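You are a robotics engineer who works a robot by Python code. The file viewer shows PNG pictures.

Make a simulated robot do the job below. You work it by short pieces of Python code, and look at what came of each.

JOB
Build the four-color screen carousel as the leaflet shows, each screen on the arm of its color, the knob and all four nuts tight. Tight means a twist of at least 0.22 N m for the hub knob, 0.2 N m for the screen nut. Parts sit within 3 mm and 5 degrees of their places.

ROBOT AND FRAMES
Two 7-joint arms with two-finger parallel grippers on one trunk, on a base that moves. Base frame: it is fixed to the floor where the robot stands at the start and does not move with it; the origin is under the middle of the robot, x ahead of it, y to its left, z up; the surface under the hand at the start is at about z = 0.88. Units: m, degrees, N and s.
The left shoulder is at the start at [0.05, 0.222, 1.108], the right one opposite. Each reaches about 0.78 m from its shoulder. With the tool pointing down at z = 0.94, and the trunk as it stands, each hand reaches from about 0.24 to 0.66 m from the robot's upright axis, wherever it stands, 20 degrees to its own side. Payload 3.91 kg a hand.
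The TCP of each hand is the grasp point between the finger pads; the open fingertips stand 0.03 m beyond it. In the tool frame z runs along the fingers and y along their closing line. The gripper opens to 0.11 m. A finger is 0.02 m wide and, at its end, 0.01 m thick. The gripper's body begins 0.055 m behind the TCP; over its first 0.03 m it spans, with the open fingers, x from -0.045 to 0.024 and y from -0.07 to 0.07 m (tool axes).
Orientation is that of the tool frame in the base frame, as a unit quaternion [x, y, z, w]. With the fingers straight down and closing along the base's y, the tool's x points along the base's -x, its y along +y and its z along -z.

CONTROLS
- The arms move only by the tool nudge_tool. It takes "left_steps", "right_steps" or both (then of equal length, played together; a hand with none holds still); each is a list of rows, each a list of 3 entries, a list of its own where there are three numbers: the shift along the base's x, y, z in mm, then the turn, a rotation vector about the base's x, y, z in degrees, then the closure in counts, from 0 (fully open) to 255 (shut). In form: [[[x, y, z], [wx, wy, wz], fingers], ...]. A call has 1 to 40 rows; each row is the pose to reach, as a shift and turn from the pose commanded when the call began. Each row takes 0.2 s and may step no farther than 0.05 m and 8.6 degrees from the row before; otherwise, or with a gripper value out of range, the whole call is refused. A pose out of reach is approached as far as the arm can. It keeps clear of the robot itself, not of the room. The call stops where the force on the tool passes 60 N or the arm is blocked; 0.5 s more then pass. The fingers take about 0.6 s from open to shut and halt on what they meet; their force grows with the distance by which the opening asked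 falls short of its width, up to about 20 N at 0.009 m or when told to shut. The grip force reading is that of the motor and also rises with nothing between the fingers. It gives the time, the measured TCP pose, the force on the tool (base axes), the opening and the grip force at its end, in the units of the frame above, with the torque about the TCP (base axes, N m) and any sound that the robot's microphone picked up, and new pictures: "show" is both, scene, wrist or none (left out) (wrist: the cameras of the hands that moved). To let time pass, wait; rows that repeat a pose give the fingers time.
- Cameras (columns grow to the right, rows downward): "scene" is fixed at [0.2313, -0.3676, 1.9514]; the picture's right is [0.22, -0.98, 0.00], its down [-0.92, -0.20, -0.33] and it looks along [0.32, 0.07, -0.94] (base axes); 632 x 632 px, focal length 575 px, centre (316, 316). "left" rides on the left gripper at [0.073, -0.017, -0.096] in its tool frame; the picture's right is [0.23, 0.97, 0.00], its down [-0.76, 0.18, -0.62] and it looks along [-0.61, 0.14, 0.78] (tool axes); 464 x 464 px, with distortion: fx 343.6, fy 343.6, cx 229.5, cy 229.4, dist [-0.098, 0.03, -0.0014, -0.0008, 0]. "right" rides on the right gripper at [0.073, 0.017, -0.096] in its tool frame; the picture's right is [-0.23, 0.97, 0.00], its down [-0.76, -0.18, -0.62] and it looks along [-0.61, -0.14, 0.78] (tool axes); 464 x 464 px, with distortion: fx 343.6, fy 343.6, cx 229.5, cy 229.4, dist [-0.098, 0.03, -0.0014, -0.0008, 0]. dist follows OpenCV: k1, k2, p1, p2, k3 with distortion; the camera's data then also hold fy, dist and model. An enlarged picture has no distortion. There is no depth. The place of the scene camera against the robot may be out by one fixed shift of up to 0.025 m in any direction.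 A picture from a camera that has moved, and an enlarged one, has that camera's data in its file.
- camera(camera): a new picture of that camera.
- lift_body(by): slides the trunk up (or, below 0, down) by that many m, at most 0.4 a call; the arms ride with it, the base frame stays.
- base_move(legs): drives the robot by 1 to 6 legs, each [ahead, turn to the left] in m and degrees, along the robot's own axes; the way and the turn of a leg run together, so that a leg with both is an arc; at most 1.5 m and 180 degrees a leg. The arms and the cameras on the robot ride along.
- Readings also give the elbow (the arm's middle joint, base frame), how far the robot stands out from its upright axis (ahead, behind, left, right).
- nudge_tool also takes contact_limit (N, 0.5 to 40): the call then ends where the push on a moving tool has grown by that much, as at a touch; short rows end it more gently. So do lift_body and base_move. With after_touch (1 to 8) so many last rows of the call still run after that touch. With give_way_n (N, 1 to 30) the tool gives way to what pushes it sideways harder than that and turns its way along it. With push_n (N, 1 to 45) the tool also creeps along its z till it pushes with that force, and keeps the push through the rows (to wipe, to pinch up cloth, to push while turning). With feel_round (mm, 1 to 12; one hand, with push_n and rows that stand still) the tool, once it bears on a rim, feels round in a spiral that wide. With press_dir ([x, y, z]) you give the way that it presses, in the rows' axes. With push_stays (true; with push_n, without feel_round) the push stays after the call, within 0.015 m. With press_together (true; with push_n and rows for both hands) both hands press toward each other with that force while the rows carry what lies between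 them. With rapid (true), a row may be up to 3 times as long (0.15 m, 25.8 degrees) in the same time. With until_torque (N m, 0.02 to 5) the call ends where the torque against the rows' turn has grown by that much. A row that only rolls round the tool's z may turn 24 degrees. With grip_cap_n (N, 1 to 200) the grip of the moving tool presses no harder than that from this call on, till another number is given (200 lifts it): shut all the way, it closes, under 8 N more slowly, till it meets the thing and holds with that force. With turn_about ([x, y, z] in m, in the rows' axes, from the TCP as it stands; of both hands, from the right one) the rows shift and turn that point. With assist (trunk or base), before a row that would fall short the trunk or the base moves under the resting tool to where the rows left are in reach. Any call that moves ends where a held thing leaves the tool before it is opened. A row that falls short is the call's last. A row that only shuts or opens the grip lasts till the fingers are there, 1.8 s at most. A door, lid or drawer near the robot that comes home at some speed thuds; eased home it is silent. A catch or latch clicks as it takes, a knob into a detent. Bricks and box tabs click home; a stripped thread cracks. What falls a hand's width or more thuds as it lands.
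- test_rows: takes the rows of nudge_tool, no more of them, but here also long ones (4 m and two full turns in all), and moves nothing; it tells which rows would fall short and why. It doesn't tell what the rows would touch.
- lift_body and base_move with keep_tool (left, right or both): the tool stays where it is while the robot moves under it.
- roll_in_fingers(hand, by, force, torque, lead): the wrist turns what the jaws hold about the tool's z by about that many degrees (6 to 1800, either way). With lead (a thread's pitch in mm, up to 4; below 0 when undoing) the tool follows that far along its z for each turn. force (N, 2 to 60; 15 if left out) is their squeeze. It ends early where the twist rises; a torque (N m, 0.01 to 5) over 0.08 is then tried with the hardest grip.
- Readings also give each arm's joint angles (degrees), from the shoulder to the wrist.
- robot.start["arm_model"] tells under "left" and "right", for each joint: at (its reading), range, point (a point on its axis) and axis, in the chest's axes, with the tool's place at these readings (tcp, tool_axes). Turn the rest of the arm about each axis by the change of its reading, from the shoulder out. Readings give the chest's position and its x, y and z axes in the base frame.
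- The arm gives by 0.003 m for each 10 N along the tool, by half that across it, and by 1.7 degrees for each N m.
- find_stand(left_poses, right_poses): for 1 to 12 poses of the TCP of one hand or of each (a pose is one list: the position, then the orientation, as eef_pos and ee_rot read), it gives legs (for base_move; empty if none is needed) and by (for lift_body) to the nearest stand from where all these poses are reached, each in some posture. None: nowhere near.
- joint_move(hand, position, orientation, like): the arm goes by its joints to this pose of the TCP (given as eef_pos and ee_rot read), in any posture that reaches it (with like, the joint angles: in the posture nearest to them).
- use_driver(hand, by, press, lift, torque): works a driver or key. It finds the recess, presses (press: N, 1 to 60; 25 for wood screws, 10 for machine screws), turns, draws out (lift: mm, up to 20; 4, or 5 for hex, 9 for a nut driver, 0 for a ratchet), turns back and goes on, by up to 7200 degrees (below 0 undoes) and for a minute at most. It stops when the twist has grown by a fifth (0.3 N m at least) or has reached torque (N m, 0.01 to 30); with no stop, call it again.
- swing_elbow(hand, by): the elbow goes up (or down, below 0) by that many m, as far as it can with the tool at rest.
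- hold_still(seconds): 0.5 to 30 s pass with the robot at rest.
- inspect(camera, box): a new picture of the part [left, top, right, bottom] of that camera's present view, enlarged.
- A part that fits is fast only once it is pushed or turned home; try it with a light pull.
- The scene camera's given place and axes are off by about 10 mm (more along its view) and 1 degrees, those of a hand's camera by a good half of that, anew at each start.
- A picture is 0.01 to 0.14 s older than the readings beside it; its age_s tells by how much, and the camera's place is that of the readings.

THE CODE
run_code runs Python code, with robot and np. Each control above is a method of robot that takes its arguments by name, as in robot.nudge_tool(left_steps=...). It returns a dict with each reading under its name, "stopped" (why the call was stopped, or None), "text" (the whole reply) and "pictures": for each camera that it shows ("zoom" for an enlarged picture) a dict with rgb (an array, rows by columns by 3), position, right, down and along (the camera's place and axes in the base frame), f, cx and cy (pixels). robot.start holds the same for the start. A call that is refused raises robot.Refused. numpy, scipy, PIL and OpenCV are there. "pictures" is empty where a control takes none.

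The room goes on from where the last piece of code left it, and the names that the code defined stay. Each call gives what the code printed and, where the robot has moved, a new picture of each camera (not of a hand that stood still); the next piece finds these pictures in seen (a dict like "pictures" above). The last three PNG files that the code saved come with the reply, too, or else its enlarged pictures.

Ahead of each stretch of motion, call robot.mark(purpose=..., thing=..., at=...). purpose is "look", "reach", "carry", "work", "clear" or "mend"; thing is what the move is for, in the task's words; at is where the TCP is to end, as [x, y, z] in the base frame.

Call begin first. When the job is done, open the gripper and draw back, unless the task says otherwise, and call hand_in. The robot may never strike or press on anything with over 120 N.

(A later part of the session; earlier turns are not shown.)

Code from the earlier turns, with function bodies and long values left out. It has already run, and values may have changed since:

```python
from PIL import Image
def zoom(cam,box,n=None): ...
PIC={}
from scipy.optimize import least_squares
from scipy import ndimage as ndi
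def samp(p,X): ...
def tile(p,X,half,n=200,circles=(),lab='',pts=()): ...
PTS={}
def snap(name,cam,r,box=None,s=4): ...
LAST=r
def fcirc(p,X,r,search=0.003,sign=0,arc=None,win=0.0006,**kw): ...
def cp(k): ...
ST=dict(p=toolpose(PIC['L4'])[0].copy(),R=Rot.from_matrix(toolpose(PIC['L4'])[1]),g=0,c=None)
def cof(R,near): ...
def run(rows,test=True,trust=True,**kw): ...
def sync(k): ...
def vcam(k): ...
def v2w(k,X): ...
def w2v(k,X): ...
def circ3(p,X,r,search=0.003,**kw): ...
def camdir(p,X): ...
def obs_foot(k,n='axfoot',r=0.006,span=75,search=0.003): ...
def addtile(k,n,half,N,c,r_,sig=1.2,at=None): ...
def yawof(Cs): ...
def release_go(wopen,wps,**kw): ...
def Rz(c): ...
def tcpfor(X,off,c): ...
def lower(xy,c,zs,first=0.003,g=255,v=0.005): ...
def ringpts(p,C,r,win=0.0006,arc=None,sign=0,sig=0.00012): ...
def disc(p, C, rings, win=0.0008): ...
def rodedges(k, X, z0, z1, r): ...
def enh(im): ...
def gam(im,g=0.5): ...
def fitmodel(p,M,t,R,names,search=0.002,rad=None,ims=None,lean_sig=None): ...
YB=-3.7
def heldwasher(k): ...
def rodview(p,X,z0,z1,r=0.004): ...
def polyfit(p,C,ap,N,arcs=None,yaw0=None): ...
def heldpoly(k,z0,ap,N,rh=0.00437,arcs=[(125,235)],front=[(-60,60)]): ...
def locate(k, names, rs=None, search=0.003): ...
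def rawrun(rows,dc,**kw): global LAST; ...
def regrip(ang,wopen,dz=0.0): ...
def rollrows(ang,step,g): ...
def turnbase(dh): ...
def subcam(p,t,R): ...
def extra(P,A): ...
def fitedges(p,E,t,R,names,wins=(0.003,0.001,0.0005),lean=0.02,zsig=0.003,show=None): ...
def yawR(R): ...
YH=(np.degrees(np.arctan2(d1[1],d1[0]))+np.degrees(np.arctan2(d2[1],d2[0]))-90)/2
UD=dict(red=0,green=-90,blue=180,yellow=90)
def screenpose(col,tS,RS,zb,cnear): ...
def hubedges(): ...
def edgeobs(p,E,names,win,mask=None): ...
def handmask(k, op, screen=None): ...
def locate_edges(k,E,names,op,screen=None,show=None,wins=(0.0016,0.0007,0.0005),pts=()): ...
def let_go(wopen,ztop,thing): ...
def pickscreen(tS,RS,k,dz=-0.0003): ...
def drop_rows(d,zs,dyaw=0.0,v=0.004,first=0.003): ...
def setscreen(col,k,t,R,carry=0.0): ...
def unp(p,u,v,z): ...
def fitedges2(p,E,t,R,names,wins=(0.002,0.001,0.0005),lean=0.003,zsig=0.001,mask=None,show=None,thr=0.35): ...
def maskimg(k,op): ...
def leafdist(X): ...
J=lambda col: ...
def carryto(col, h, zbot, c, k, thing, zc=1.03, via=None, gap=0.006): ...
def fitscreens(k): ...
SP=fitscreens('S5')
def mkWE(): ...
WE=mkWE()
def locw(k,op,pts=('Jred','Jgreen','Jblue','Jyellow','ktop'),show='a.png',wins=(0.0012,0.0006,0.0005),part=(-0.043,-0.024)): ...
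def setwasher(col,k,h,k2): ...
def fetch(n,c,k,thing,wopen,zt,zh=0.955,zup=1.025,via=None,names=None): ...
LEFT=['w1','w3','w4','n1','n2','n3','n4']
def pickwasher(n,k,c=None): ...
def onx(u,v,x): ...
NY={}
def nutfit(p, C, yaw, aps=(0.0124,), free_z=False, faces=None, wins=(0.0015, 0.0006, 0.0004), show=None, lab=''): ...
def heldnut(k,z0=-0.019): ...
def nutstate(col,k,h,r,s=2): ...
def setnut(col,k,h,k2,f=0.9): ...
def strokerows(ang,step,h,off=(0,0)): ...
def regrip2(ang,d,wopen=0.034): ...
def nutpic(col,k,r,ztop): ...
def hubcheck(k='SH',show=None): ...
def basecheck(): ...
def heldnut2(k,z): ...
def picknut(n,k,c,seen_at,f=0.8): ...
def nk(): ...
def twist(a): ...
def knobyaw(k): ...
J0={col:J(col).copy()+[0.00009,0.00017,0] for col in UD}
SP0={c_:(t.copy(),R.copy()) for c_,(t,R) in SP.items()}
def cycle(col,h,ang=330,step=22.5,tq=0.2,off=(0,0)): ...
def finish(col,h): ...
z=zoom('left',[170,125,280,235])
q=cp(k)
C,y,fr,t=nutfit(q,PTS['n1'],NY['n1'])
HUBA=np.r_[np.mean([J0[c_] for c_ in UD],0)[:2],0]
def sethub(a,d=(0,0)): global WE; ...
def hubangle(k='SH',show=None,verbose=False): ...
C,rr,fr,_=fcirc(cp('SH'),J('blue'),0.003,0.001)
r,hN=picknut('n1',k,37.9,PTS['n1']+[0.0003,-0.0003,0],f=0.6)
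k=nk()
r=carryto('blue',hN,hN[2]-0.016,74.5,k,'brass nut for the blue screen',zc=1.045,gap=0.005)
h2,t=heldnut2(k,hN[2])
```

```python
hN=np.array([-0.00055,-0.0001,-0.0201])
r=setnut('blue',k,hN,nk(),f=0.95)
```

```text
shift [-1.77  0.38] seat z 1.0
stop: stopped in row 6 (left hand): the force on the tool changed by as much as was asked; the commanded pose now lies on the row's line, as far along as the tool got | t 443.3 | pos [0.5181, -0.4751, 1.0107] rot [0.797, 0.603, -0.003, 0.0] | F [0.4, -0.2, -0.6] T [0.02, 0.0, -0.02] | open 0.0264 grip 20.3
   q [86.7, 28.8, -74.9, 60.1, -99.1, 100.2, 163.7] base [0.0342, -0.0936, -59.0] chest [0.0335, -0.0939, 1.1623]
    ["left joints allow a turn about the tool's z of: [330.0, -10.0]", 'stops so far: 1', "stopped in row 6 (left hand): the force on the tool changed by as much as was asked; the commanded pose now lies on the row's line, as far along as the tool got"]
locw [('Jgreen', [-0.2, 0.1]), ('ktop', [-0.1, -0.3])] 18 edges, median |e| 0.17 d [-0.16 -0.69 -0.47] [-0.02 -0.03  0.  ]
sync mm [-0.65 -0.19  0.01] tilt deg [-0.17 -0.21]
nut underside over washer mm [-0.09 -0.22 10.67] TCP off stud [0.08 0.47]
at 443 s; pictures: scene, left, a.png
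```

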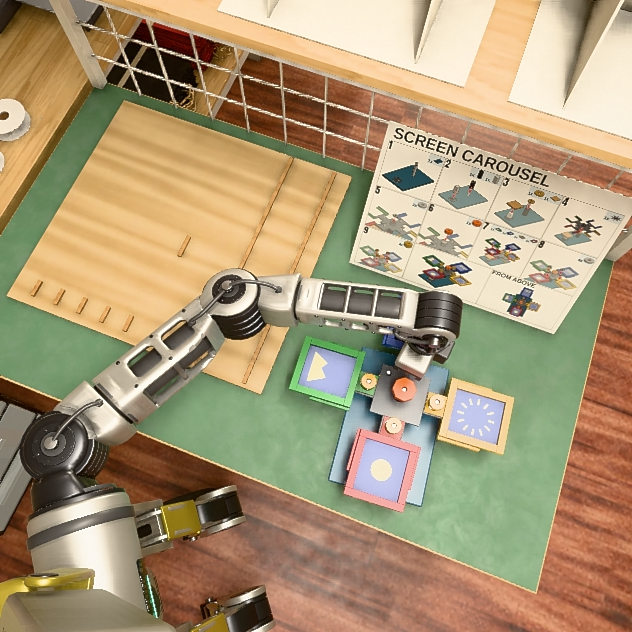

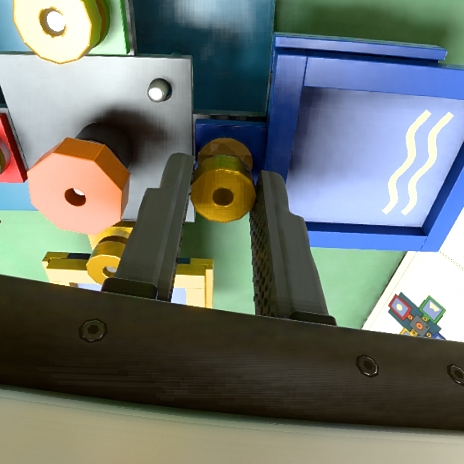

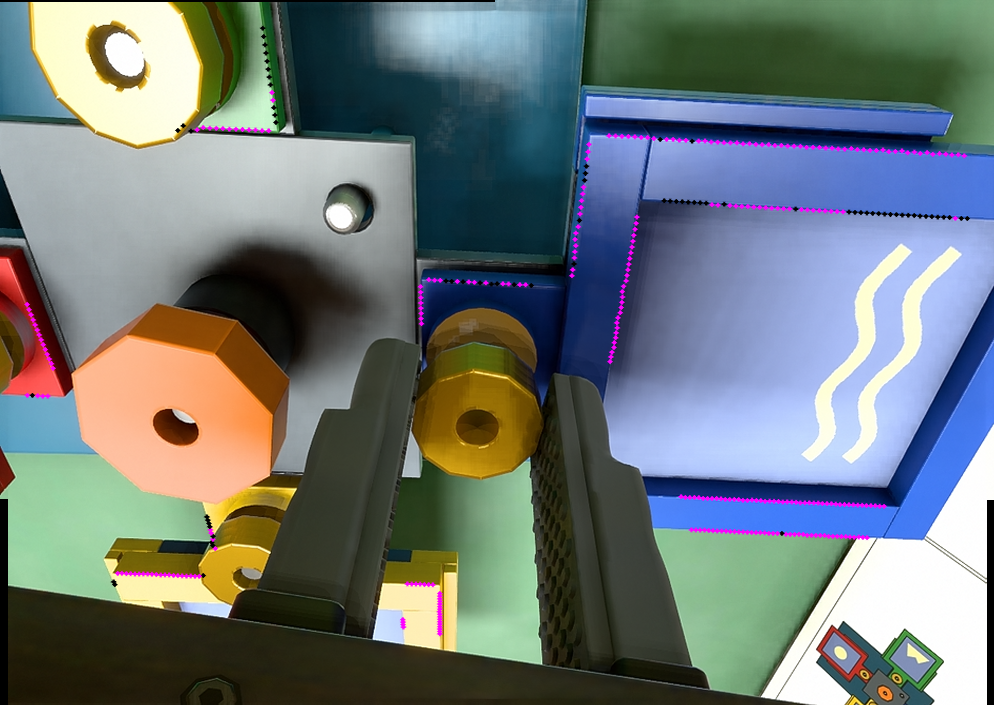

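```python
z=ST['p'][2]
r=run(drop_rows([0.00012,0.00035],[z-0.004,z-0.0105],v=0.002,first=0.0005),contact_limit=4)
nutstate('blue',nk(),hN,r)
```

```text
stop: stopped in row 7 (left hand): the force on the tool changed by as much as was asked; the commanded pose now lies on the row's line, as far along as the tool got | t 445.4 | pos [0.5185, -0.4754, 1.0026] rot [0.798, 0.603, -0.001, 0.002] | F [0.3, -0.2, 0.1] T [-0.05, 0.0, 0.02] | open 0.0263 grip 20.0
   q [85.9, 29.0, -75.1, 60.5, -99.5, 99.2, 163.8] base [0.0342, -0.0936, -59.0] chest [0.0334, -0.0938, 1.1622]
    ["left joints allow a turn about the tool's z of: [330.0, -10.0]", 'stops so far: 1', "stopped in row 7 (left hand): the force on the tool changed by as much as was asked; the commanded pose now lies on the row's line, as far along as the tool got"]
locw [('Jgreen', [0.3, -0.4]), ('ktop', [-0.0, -0.6])] 14 edges, median |e| 0.21 d [-0.01 -0.6   0.34] [-0.07 -0.05 -0.12]
sync mm [-0.98 -0.2   0.06] tilt deg [ 0.09 -0.26]
nut underside over washer mm [ 0.15 -0.56  2.62] TCP off stud [0.15 0.16]
at 445 s; pictures: scene, left, a.png
```

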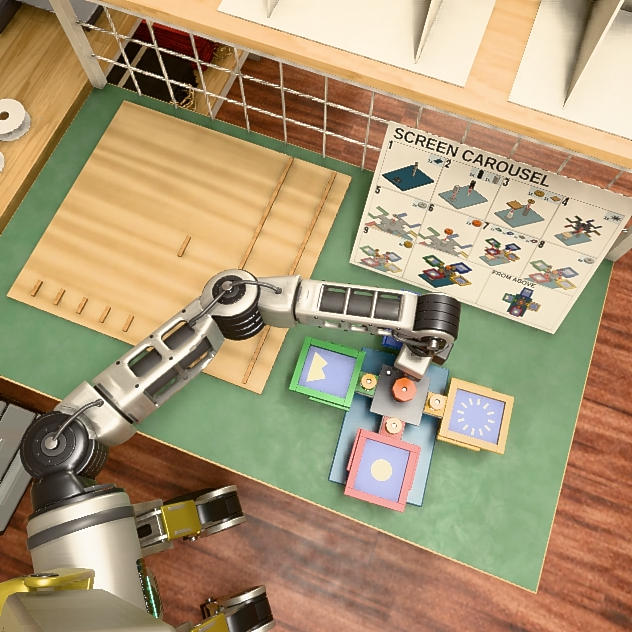

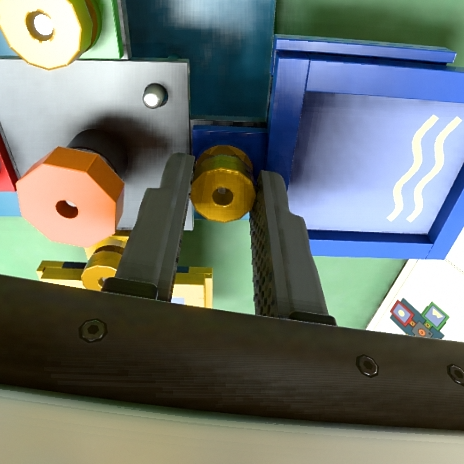

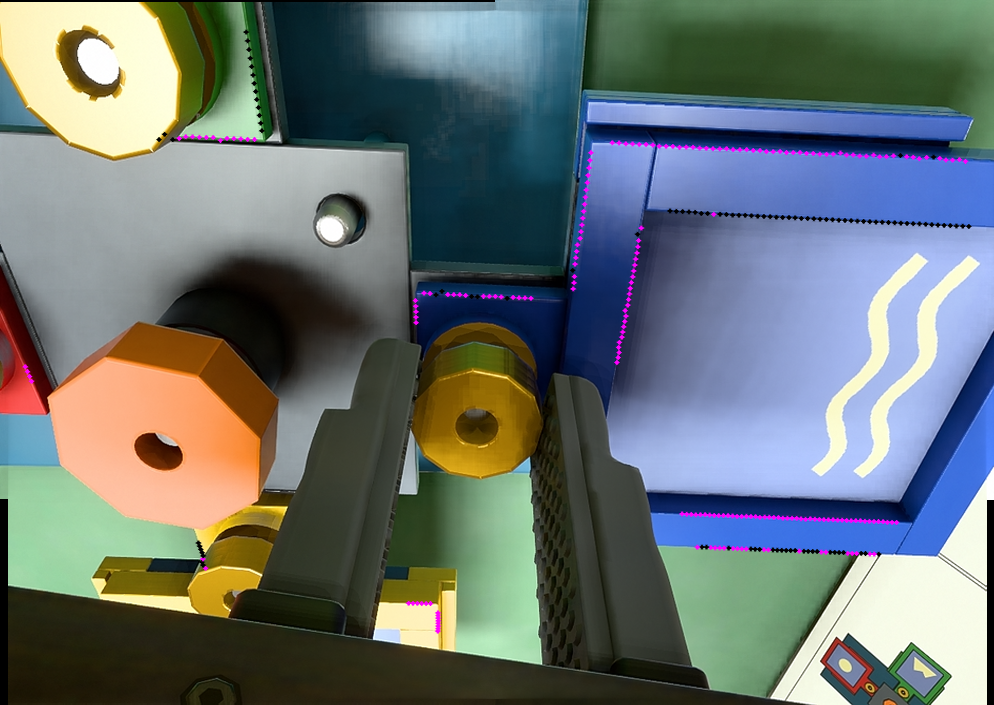

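```python
hubangle();hN=np.array([-0.0003,-0.00005,-0.0201])
ST['fa']=LAST['left_joint angles'][6]-ST['c']
robot.mark(purpose='work',thing='brass nut on the blue screen',at=[float(J('blue')[0]),float(J('blue')[1]),0.9975])
r,hN,zt=cycle('blue',hN)
assert zt is not None and np.hypot(*hN[:2])<0.0015
r,hN,zt=cycle('blue',hN)
```

```text
hub turn -0.42 shift [-0.24  0.3 ] 9
stop: None | t 449.3 | pos [0.5175, -0.4751, 1.0019] rot [0.613, 0.79, -0.001, 0.001] | F [4.3, -1.2, 3.0] T [-0.03, -0.07, -0.02] | open 0.0263 grip 20.2
   q [89.5, 29.8, -82.8, 61.0, -94.0, 95.7, -165.4] base [0.0342, -0.0937, -59.0] chest [0.0337, -0.094, 1.1623]
hub turn -0.17 shift [-0.25  0.27] 9
locw [('Jyellow', [1.5, -0.0]), ('ktop', [-1.2, 0.2])] 16 edges, median |e| 0.12 d [ 0.17 -0.2   0.23] [-0.03  0.02  0.09]
sync mm [ 0.08  0.04 -0.53] tilt deg [ 0.08 -0.21]
nut underside over washer mm [ 0.37 -0.22  1.32] TCP off stud [0.19 0.19]
stop: None | t 454.5 | pos [0.5173, -0.4758, 1.0006] rot [0.796, 0.605, -0.001, 0.002] | F [1.7, -0.7, -0.8] T [-0.04, -0.08, 0.06] | open 0.0253 grip 19.8
   q [85.1, 28.9, -73.8, 60.7, -100.6, 99.6, 164.1] base [0.0342, -0.0936, -59.0] chest [0.0336, -0.094, 1.1623]
hub turn -0.09 shift [-0.26  0.27] 9
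locw [('Jgreen', [-0.5, -0.5]), ('ktop', [0.2, -0.5])] 15 edges, median |e| 0.20 d [ 0.26 -0.02  0.5 ] [-0.04 -0.01 -0.02]
sync mm [-0.04  0.13  0.1 ] tilt deg [ 0.07 -0.28]
TCP off stud [-0.13 -0.49] z 1.0007 | hole in hand [  0.22   0.04 -19.43] r 4.38 0.90 | yaw -0.5 ap 13.05
nut top 0.9813
stop: None | t 458.4 | pos [0.519, -0.4758, 0.9988] rot [0.613, 0.79, 0.0, 0.001] | F [3.2, 0.0, 3.1] T [0.02, 0.02, 0.0] | open 0.0243 grip 20.4
   q [89.2, 29.7, -82.5, 60.8, -94.2, 95.7, -165.5] base [0.0342, -0.0936, -59.0] chest [0.0335, -0.0937, 1.1623]
hub turn -0.27 shift [-0.25  0.27] 9
locw [('Jyellow', [2.2, 1.1]), ('ktop', [-2.8, -0.1])] 15 edges, median |e| 0.33 d [0.11 0.42 0.1 ] [-0.    0.02  0.22]
sync mm [-1.24  0.28  0.64] tilt deg [ 0.03 -0.12]
nut underside over washer mm [ 0.31 -0.03  0.06] TCP off stud [ 0.38 -0.16]
stop: None | t 463.4 | pos [0.519, -0.4763, 0.9987] rot [0.795, 0.606, 0.001, 0.002] | F [3.7, -0.6, -0.3] T [-0.03, -0.06, 0.0] | open 0.0256 grip 19.9
   q [84.7, 28.8, -73.4, 60.8, -101.3, 99.8, 164.3] base [0.0342, -0.0936, -59.0] chest [0.0337, -0.0939, 1.1623]
hub turn -0.26 shift [-0.26  0.3 ] 10
locw [('Jgreen', [-0.8, -0.5]), ('ktop', [-0.4, -0.7])] 14 edges, median |e| 0.24 d [-1.02  0.37  0.85] [-0.05 -0.03 -0.05]
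sync mm [-1.73  0.67  0.53] tilt deg [ 0.3  -0.11]
TCP off stud [-0.1  -0.32] z 0.9992 | hole in hand [ -0.11  -0.02 -19.22] r 4.39 0.86 | yaw -4.3 ap 13.08
nut top 0.9800
at 463 s; pictures: scene, left, a.png
```

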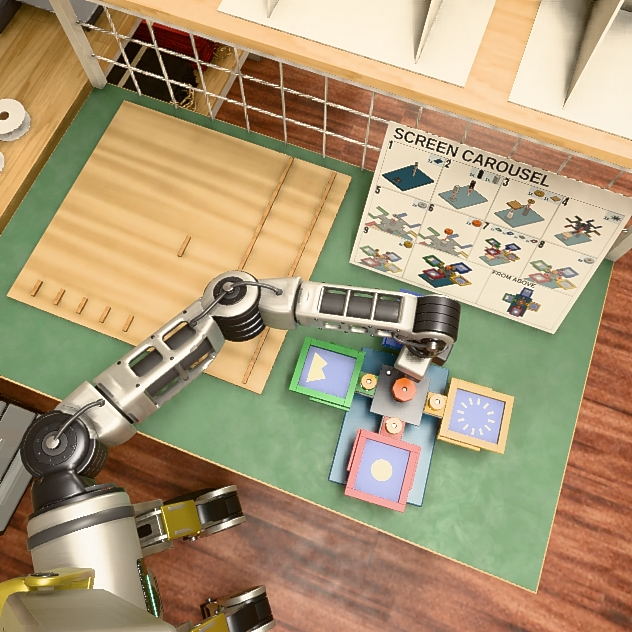

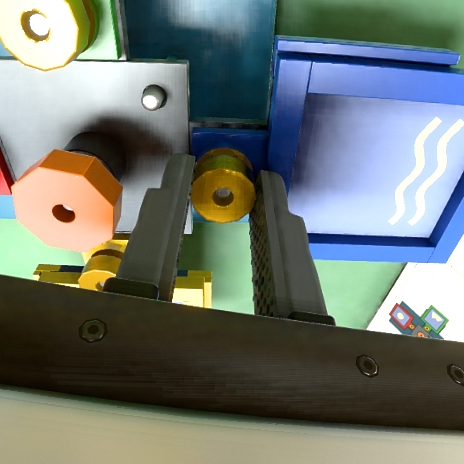

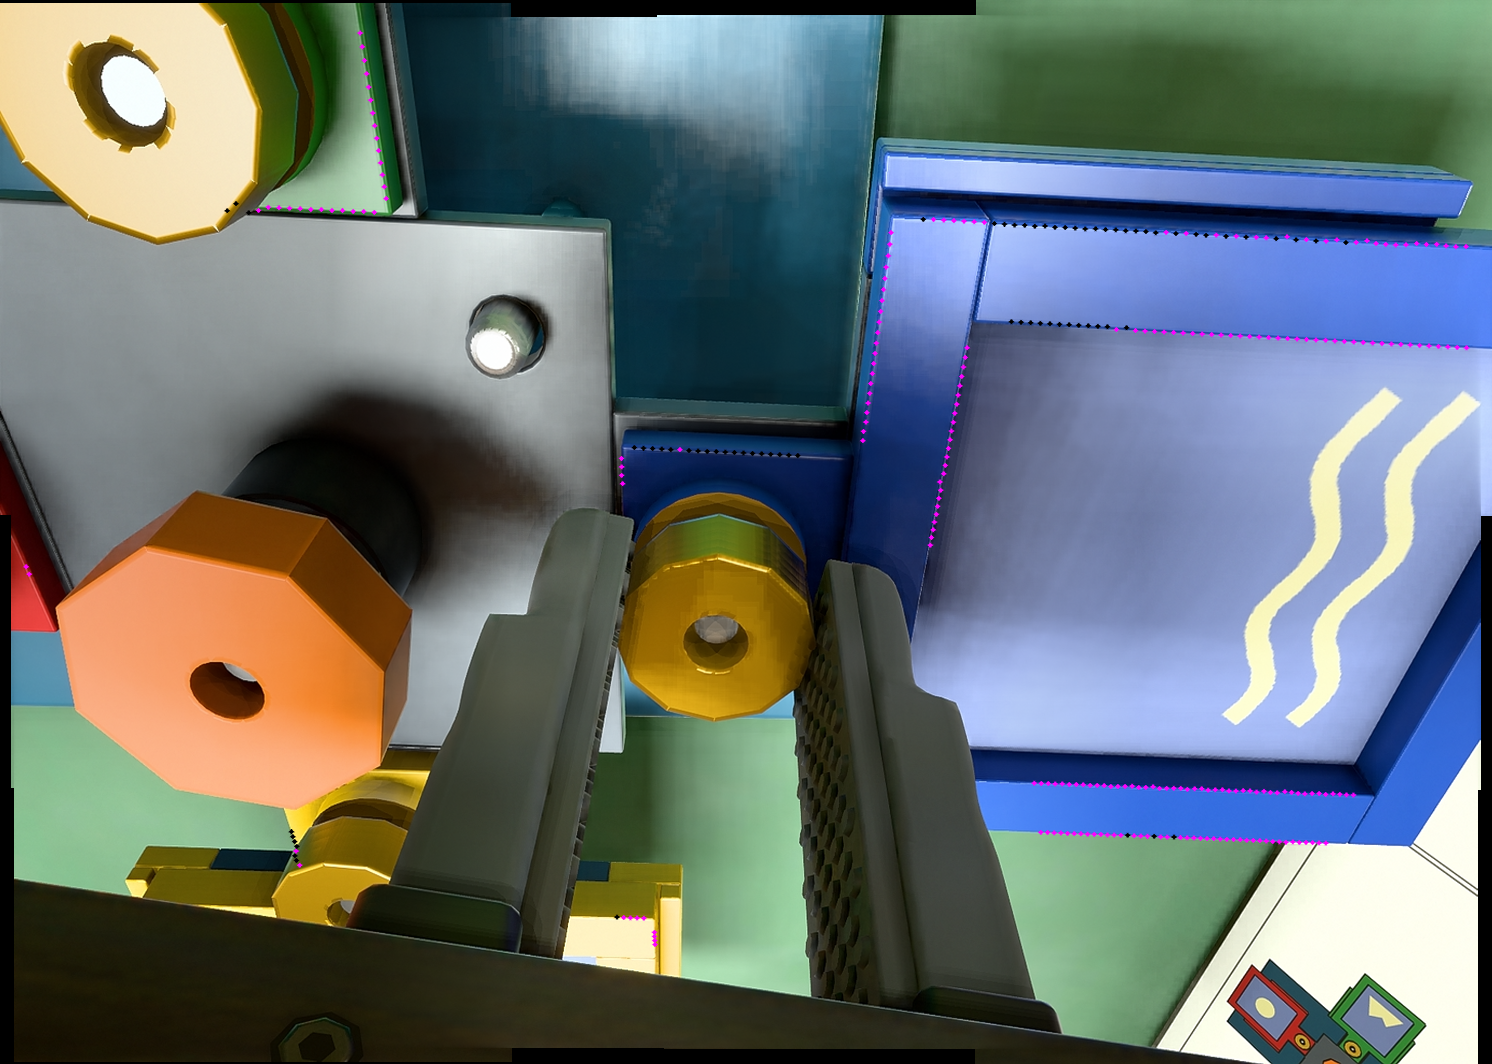

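```python
r,hN,zt=cycle('blue',hN,step=20,off=(0.55,-0.05))
basecheck()
```

```text
stop: None | t 467.5 | pos [0.5164, -0.4751, 0.9973] rot [0.615, 0.789, -0.001, 0.001] | F [0.9, 3.6, 2.8] T [0.0, 0.01, 0.05] | open 0.0245 grip 19.3
   q [89.0, 29.5, -82.5, 60.5, -94.2, 95.6, -165.9] base [0.0342, -0.0936, -59.0] chest [0.0316, -0.0936, 1.1621]
hub turn -0.68 shift [-0.24  0.27] 9
locw [('ktop', [-0.3, 0.6])] 15 edges, median |e| 0.12 d [0.66 0.26 0.27] [-0.01  0.03  0.08]
sync mm [0.91 0.1  0.6 ] tilt deg [ 0.02 -0.12]
nut underside over washer mm [ 0.02  0.62 -1.27] TCP off stud [-0.04  0.79]
stop: None | t 472.6 | pos [0.518, -0.4768, 0.998] rot [0.797, 0.605, 0.0, 0.002] | F [1.7, -1.1, 0.1] T [-0.02, -0.05, 0.03] | open 0.0259 grip 19.6
   q [84.5, 28.6, -73.3, 60.5, -101.4, 99.6, 163.9] base [0.0342, -0.0936, -59.0] chest [0.0335, -0.0939, 1.1618]
hub turn -0.66 shift [-0.27  0.28] 9
locw [('Jgreen', [0.1, 0.3]), ('ktop', [0.4, -1.3])] 13 edges, median |e| 0.23 d [-0.37  0.26 -0.72] [-0.04 -0.   -0.03]
sync mm [-0.87  0.13 -0.32] tilt deg [ 0.21 -0.19]
TCP off stud [-0.19 -0.91] z 0.9977 | hole in hand [  0.31  -0.07 -19.01] r 4.40 0.86 | yaw 5.7 ap 13.12
nut top 0.9787
base mm ['front right x -0.05(1.00)', 'front left x 0.00(1.00)', 'near side y 0.00(1.00)', 'left side y 0.00(1.00)', 'back x 0.00(0.96)']
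at 473 s; pictures: scene, a.png
```

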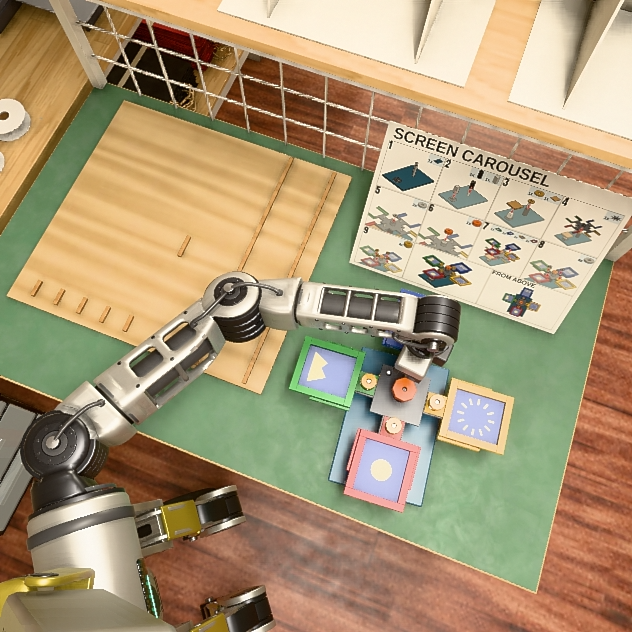

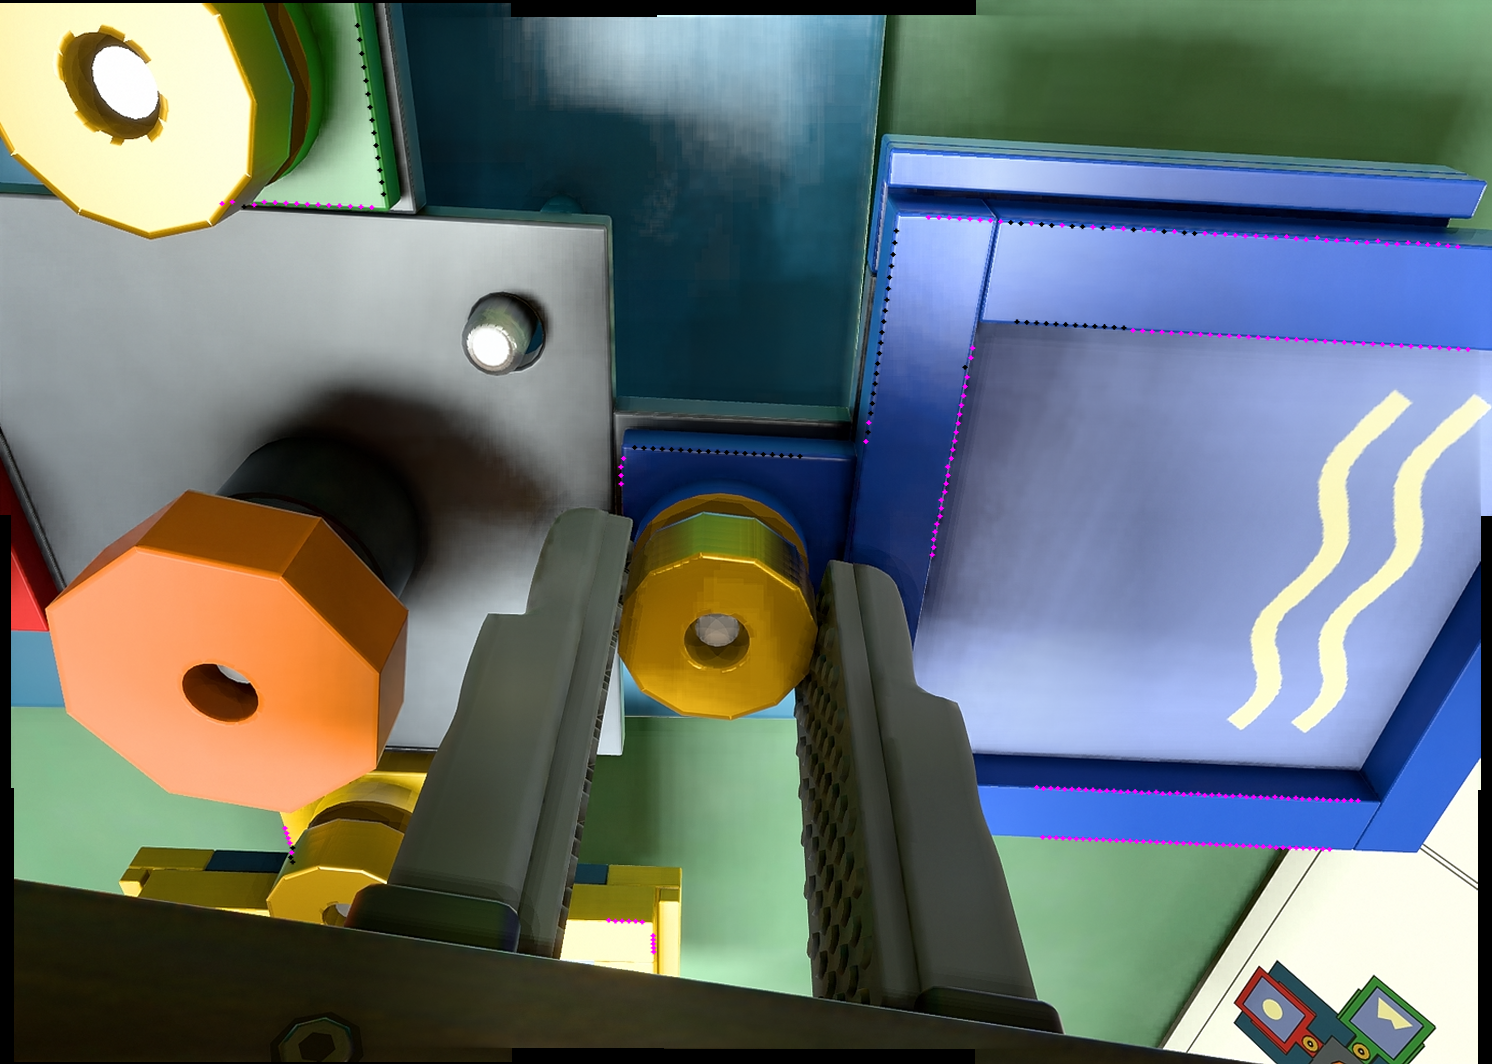

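```python
c0=ST['c'];r=rawrun(strokerows(-320,10,hN,(0.25,0.6)),-320,push_n=3,until_torque=0.23);print('turned',ST['c']-c0)
if r['stopped'] and 'torque' in r['stopped']:
    r=twist(float(np.clip(6.0-6*r['left_ft_torque'][2],4,7.5)))
x=hubangle(verbose=True);basecheck()
```

```text
stop: stopped in row 14 (left hand): the torque grew by the amount asked; the commanded pose is now the measured one | t 476.3 | pos [0.5169, -0.4755, 0.9963] rot [0.903, -0.431, -0.001, 0.0] | F [0.2, 0.2, 0.2] T [0.0, -0.03, -0.21] | open 0.0243 grip 20.4
   q [86.6, 29.3, -77.8, 60.7, -97.7, 97.8, 38.9] base [0.0342, -0.0936, -59.0] chest [0.0333, -0.0938, 1.1617]
    ['stopped in row 14 (left hand): the torque grew by the amount asked; the commanded pose is now the measured one']
turned -125.39992246345895
stop: None | t 477.8 | pos [0.5171, -0.4756, 0.9963] rot [0.879, -0.477, 0.0, 0.001] | F [0.6, -0.9, 1.7] T [0.02, 0.01, 0.34] | open 0.0243 grip 20.2
   q [86.7, 29.3, -78.0, 60.6, -97.6, 97.6, 32.8] base [0.0342, -0.0936, -59.0] chest [0.0332, -0.0937, 1.1618]
turned -5.94 Tz 0.34
hub turn -0.77 shift [-0.25  0.29] [('r', -0.06), ('r', -0.11), ('r', -0.03), ('g', 0.08), ('g', -0.02), ('g', 0.09), ('y', 0.04), ('y', 0.04), ('y', -0.07)]
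base mm ['front right x -0.05(1.00)', 'front left x 0.00(1.00)', 'near side y 0.00(1.00)', 'left side y 0.00(1.00)', 'back x -2.20(-0.11)']
at 478 s; pictures: scene, left, 1671_zoom.png, 1672_zoom.png, 1673_zoom.png
```

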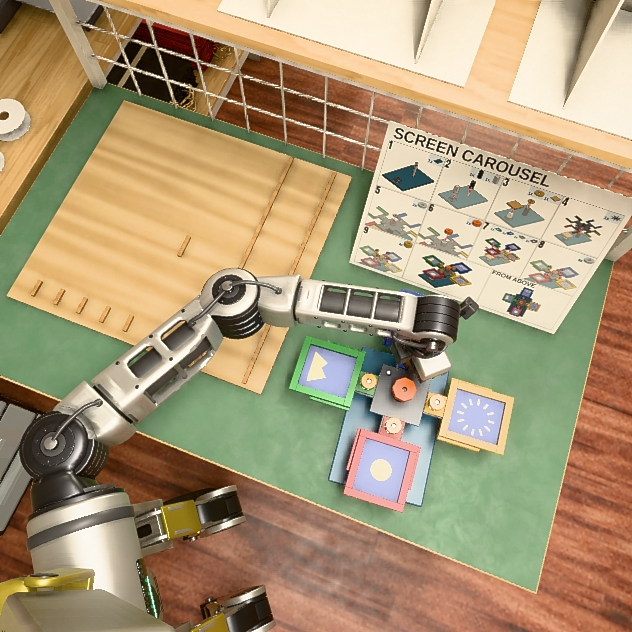

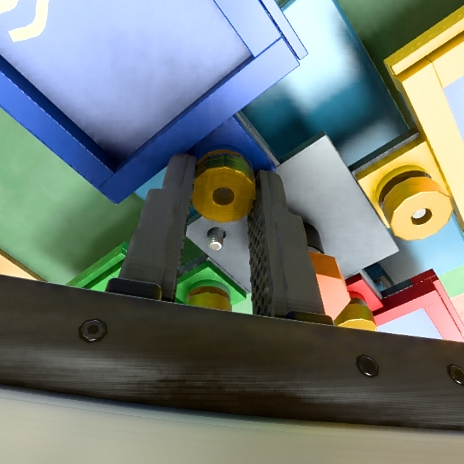

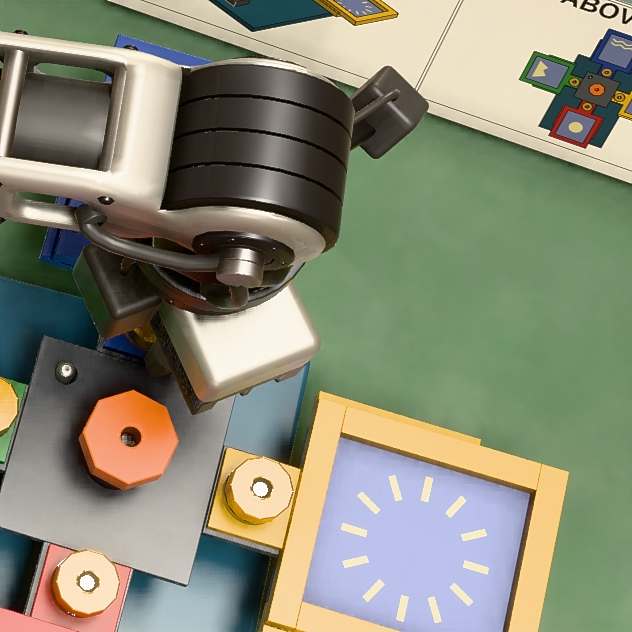

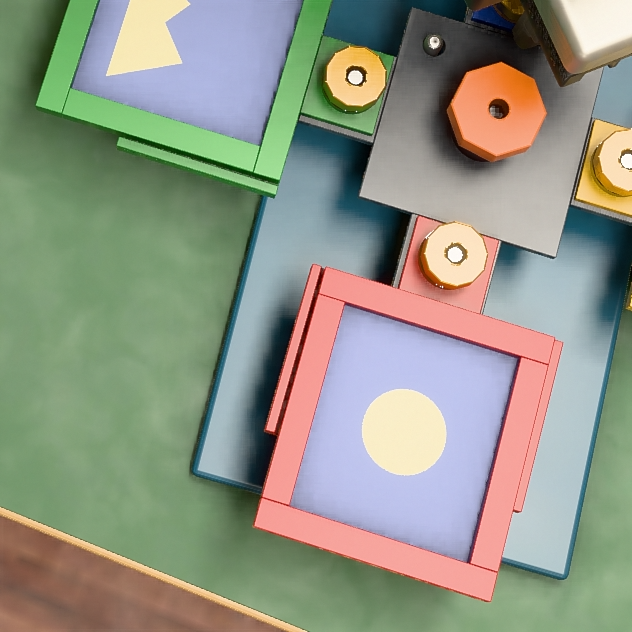

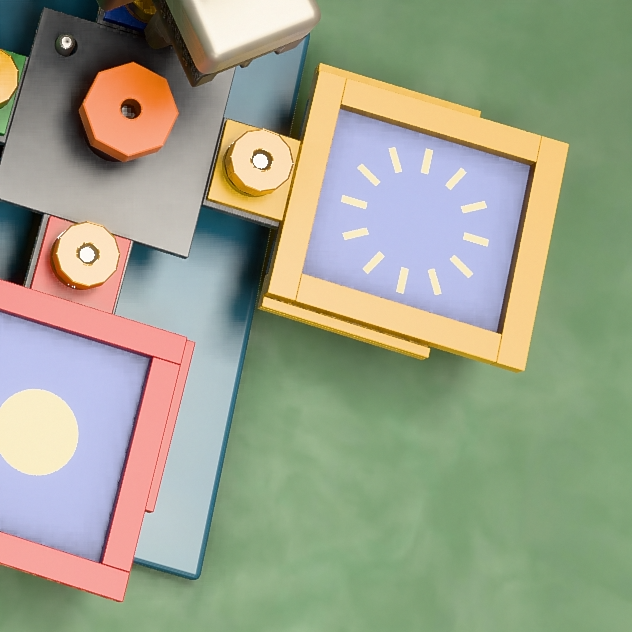

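```python
robot.mark(purpose='work',thing='hub, squared to the base',at=[float(ST['p'][0]+0.0005),float(ST['p'][1]+0.0024),float(ST['p'][2])])
tg=np.array([0.087,0.996])
rows=[[[round(float(f*(tg[0]*2.4+0.3)),3),round(float(f*(tg[1]*2.4)),3),0.2*f],[0,0,round(1.0*min(1,f*3)+2.0*f,3)],255] for f in (0.2,0.45,0.75,1.0,1.0)]
r=rawrun(rows,3.0)
x=hubangle(verbose=True);basecheck();print('hub yaw to base %.2f'%(YH+x[2]-YB))
```

```text
stop: None | t 478.9 | pos [0.5166, -0.4739, 0.9957] rot [0.886, -0.465, -0.001, 0.002] | F [-1.2, -2.6, -0.1] T [-0.03, -0.02, -0.11] | open 0.0243 grip 20.4
   q [86.6, 29.7, -77.8, 61.2, -97.6, 97.6, 34.8] base [0.0342, -0.0937, -59.0] chest [0.0332, -0.0941, 1.1618]
hub turn -0.17 shift [-0.23  0.3 ] [('r', -0.04), ('r', -0.04), ('r', -0.0), ('g', 0.04), ('g', -0.01), ('g', 0.02), ('y', -0.0), ('y', 0.05), ('y', -0.07)]
base mm ['front right x -0.05(1.00)', 'front left x 0.00(1.00)', 'near side y 0.00(1.00)', 'left side y 0.00(1.00)', 'back x -1.85(-0.08)']
hub yaw to base -1.48
at 479 s; pictures: scene, 1677_zoom.png, 1678_zoom.png, 1679_zoom.png
```

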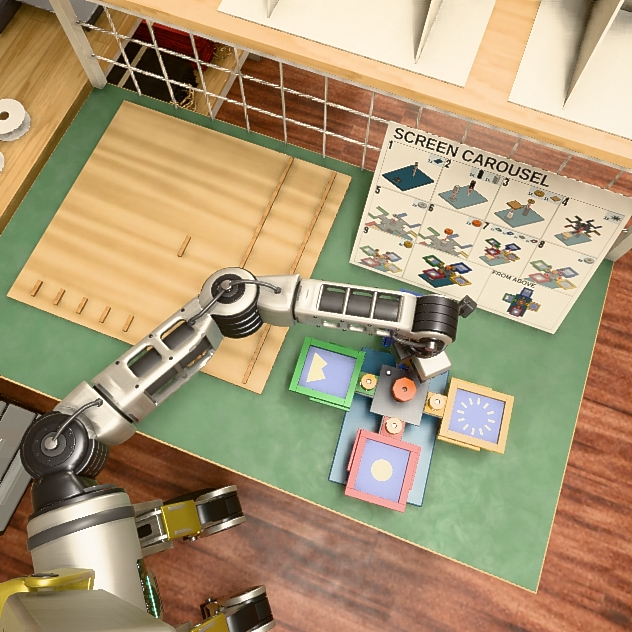

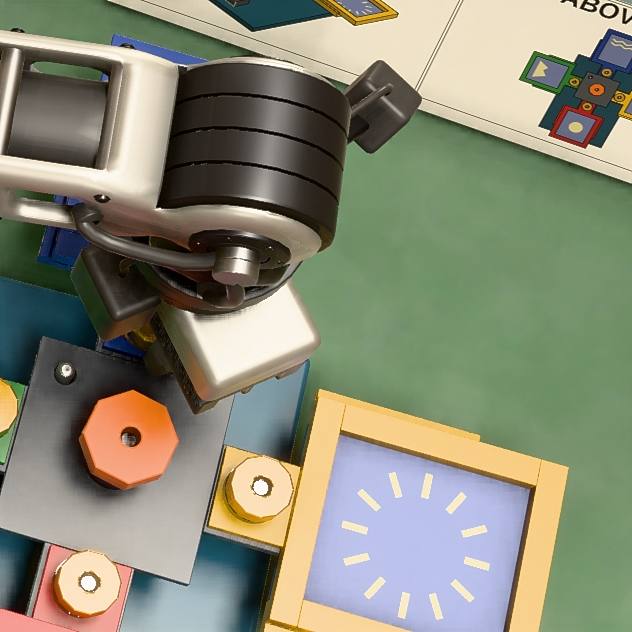

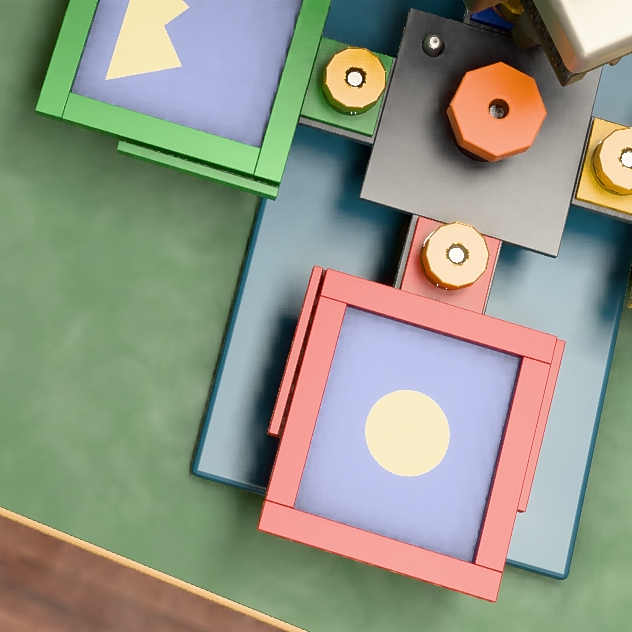

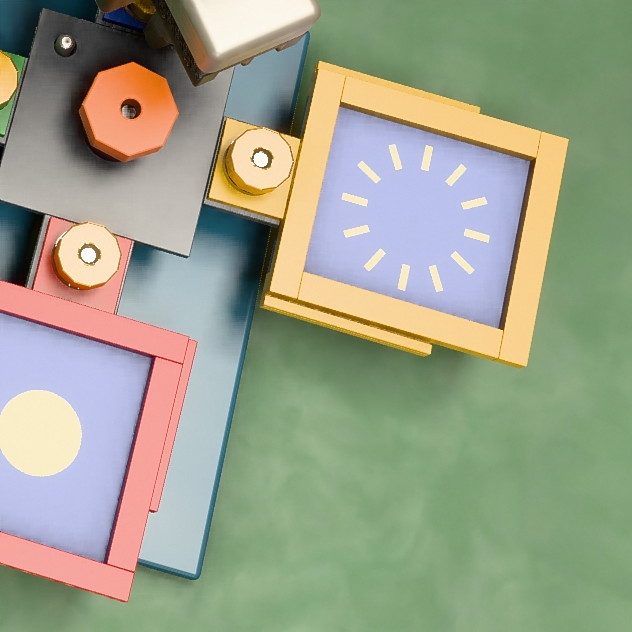

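```python
rows=[[[round(float(f*(tg[0]*1.9)),3),round(float(f*(tg[1]*1.9)),3),0],[0,0,round(0.8*f*f,3)],255] for f in (0.3,0.65,1.0,1.0)]
r=rawrun(rows,0.8)
x=hubangle(verbose=True,show='a.png');basecheck();print('hub yaw to base %.2f'%(YH+x[2]-YB),'knob',knobyaw('SH'))
```

```text
stop: None | t 479.8 | pos [0.5161, -0.4734, 0.9966] rot [0.889, -0.457, -0.002, 0.002] | F [-0.8, -4.3, 0.2] T [-0.11, -0.05, 0.02] | open 0.0243 grip 19.8
   q [86.5, 29.9, -77.8, 61.6, -97.5, 97.6, 35.8] base [0.0342, -0.0936, -59.0] chest [0.0332, -0.0942, 1.1618]
hub turn 0.66 shift [-0.23  0.39] [('r', -0.01), ('r', -0.06), ('r', -0.01), ('g', 0.07), ('g', 0.02), ('b', -0.07), ('y', 0.04), ('y', 0.04), ('y', 0.01)]
base mm ['front right x -0.05(1.00)', 'front left x 0.00(1.00)', 'near side y 0.00(1.00)', 'left side y 0.00(1.00)', 'back x -0.90(-0.12)']
hub yaw to base -0.65 knob (np.float64(29.53296779456284), np.float64(0.018664848973073214), 0.5708333333333333)
at 480 s; pictures: scene, a.png
```

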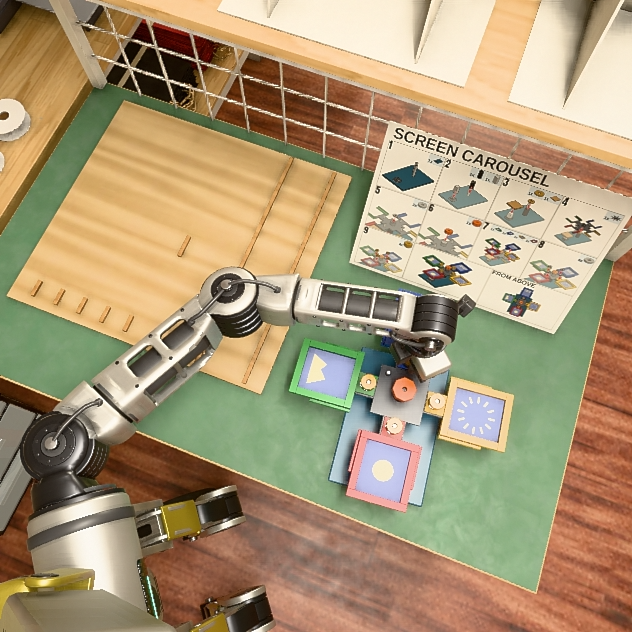

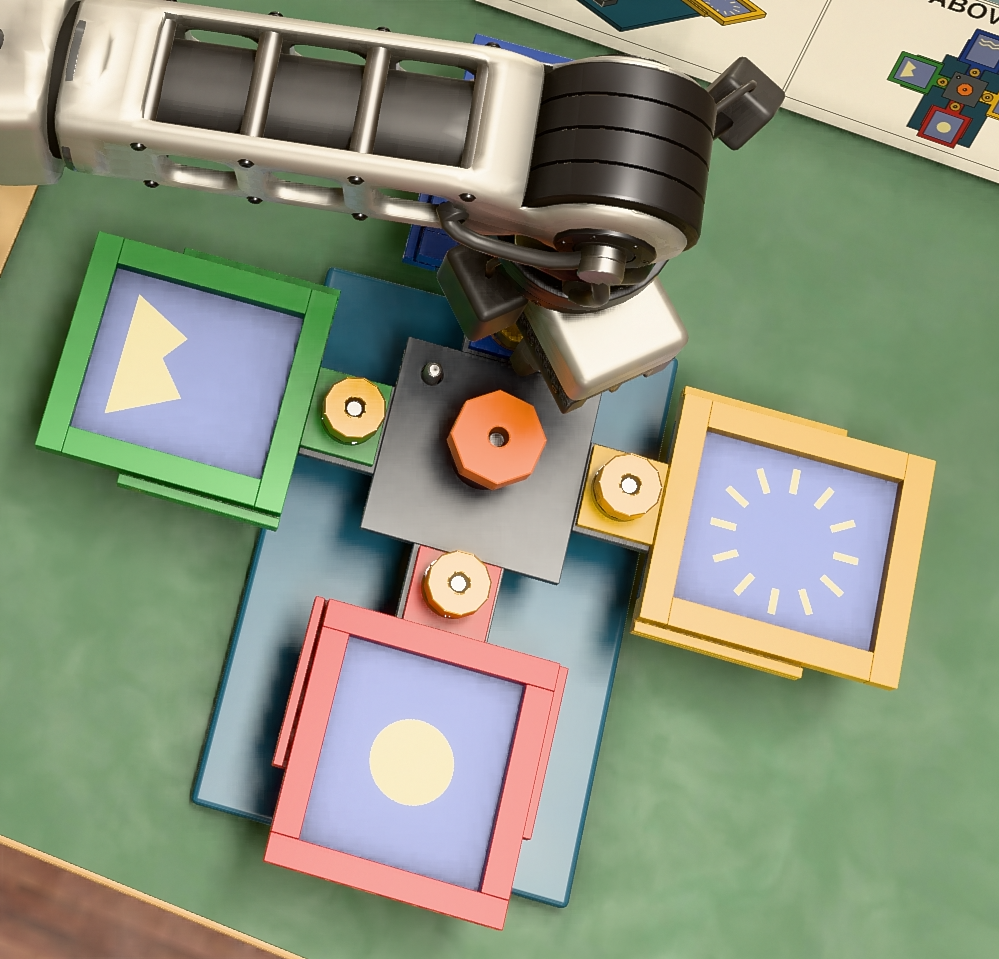

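```python
AXL=np.r_[PTS['axle'][:2],0]
def report():
    for col in ('red','green','blue','yellow'):
        t,R=SP[col];Rn=Rz(YB+UD[col]);tn=AXL+Rn@[-0.06,0,0]
        print(col,'hole off',np.round((t-tn)[:2]*1000,2),'centre off %.2f'%(np.linalg.norm(((t+R@[-0.073,0,0])-(tn+Rn@[-0.073,0,0]))[:2])*1000),'yaw off %.2f'%((yawR(R)-yawR(Rn)+180)%360-180))
report()
def knobturn(k):
    th=np.radians(np.arange(0,360,0.25));rr=np.arange(0.0172,0.0215,0.0001);C=PTS['ktop']
    P=np.stack([C[0]+np.cos(th)[:,None]*rr,C[1]+np.sin(th)[:,None]*rr,np.full((len(th),len(rr)),C[2]-0.0004)],-1)
    im=samp(cp(k),P).astype(float);o=(im[...,0]-im[...,2]);o=o/np.percentile(o[:,:5],50);R_=rr[0]+np.clip(o*2-0.5,0,1).sum(1)*0.0001
    a=np.degrees(th);w=(a<80)|(a>280)
    X=np.stack([np.cos(8*th),np.sin(8*th),np.ones_like(th),np.cos(th),np.sin(th)],1)[w];s=np.linalg.lstsq(X,R_[w],rcond=None)[0];return round(float(np.degrees(np.arctan2(s[1],s[0]))/8),2)
print('knob',[(k,knobturn(k)) for k in ('S4','S5','SH')])
Image.fromarray(np.hstack([tile(cp(k),PTS['ktop'],0.028,450,[],k,pts=[PTS['ktop']+Rz(27.6+22.5+45*i)@[0.0187/np.cos(np.pi/8),0,0] for i in range(8)]) for k in ('S4','S5','SH')])).save('a.png')
```

```text
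red hole off [-0.52  0.75] centre off 1.28 yaw off -0.34
green hole off [0.64 0.81] centre off 1.46 yaw off -0.47
blue hole off [-0.04 -0.82] centre off 2.05 yaw off -0.96
yellow hole off [-1.22  0.72] centre off 1.79 yaw off -0.32
knob [('S4', 4.82), ('S5', 4.91), ('SH', 6.9)]
at 480 s; pictures: a.png
```

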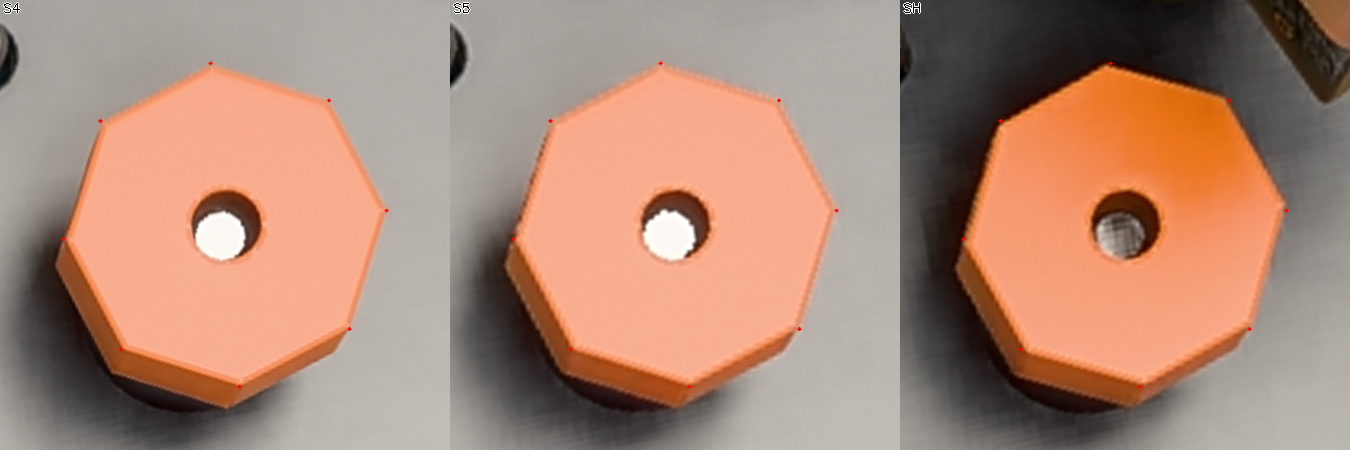

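```python
rows=[[[round(float(f*(tg[0]*0.95+0.15)),3),round(float(f*(tg[1]*0.95)),3),0],[0,0,round(0.7*f,3)],255] for f in (0.5,1.0,1.0)]
r=rawrun(rows,0.7)
x=hubangle(verbose=True,show='a.png');basecheck();print('hub yaw to base %.2f'%(YH+x[2]-YB),'knob',knobturn('SH'));report()
```

```text
stop: None | t 480.5 | pos [0.5172, -0.473, 0.9967] rot [0.893, -0.45, 0.001, 0.003] | F [-0.8, -5.6, 0.4] T [-0.23, -0.08, 0.07] | open 0.0243 grip 20.0
   q [86.4, 30.3, -77.7, 62.3, -97.6, 97.5, 36.9] base [0.0342, -0.0936, -59.0] chest [0.0332, -0.0944, 1.1618]
hub turn 1.46 shift [-0.23  0.39] [('r', 0.0), ('g', -0.0), ('g', 0.06), ('y', 0.0), ('y', 0.0), ('y', 0.06)]
base mm ['front right x 0.00(1.00)', 'front left x 0.00(1.00)', 'near side y 0.00(1.00)', 'left side y 0.00(1.00)', 'back x -1.45(-0.10)']
hub yaw to base 0.15 knob 7.55
red hole off [-0.57 -0.08] centre off 0.90 yaw off 0.46
green hole off [-0.21  0.88] centre off 1.10 yaw off 0.33
blue hole off [0.02 0.02] centre off 0.18 yaw off -0.16
yellow hole off [-0.39  0.67] centre off 0.67 yaw off 0.48
at 481 s; pictures: scene, a.png
```

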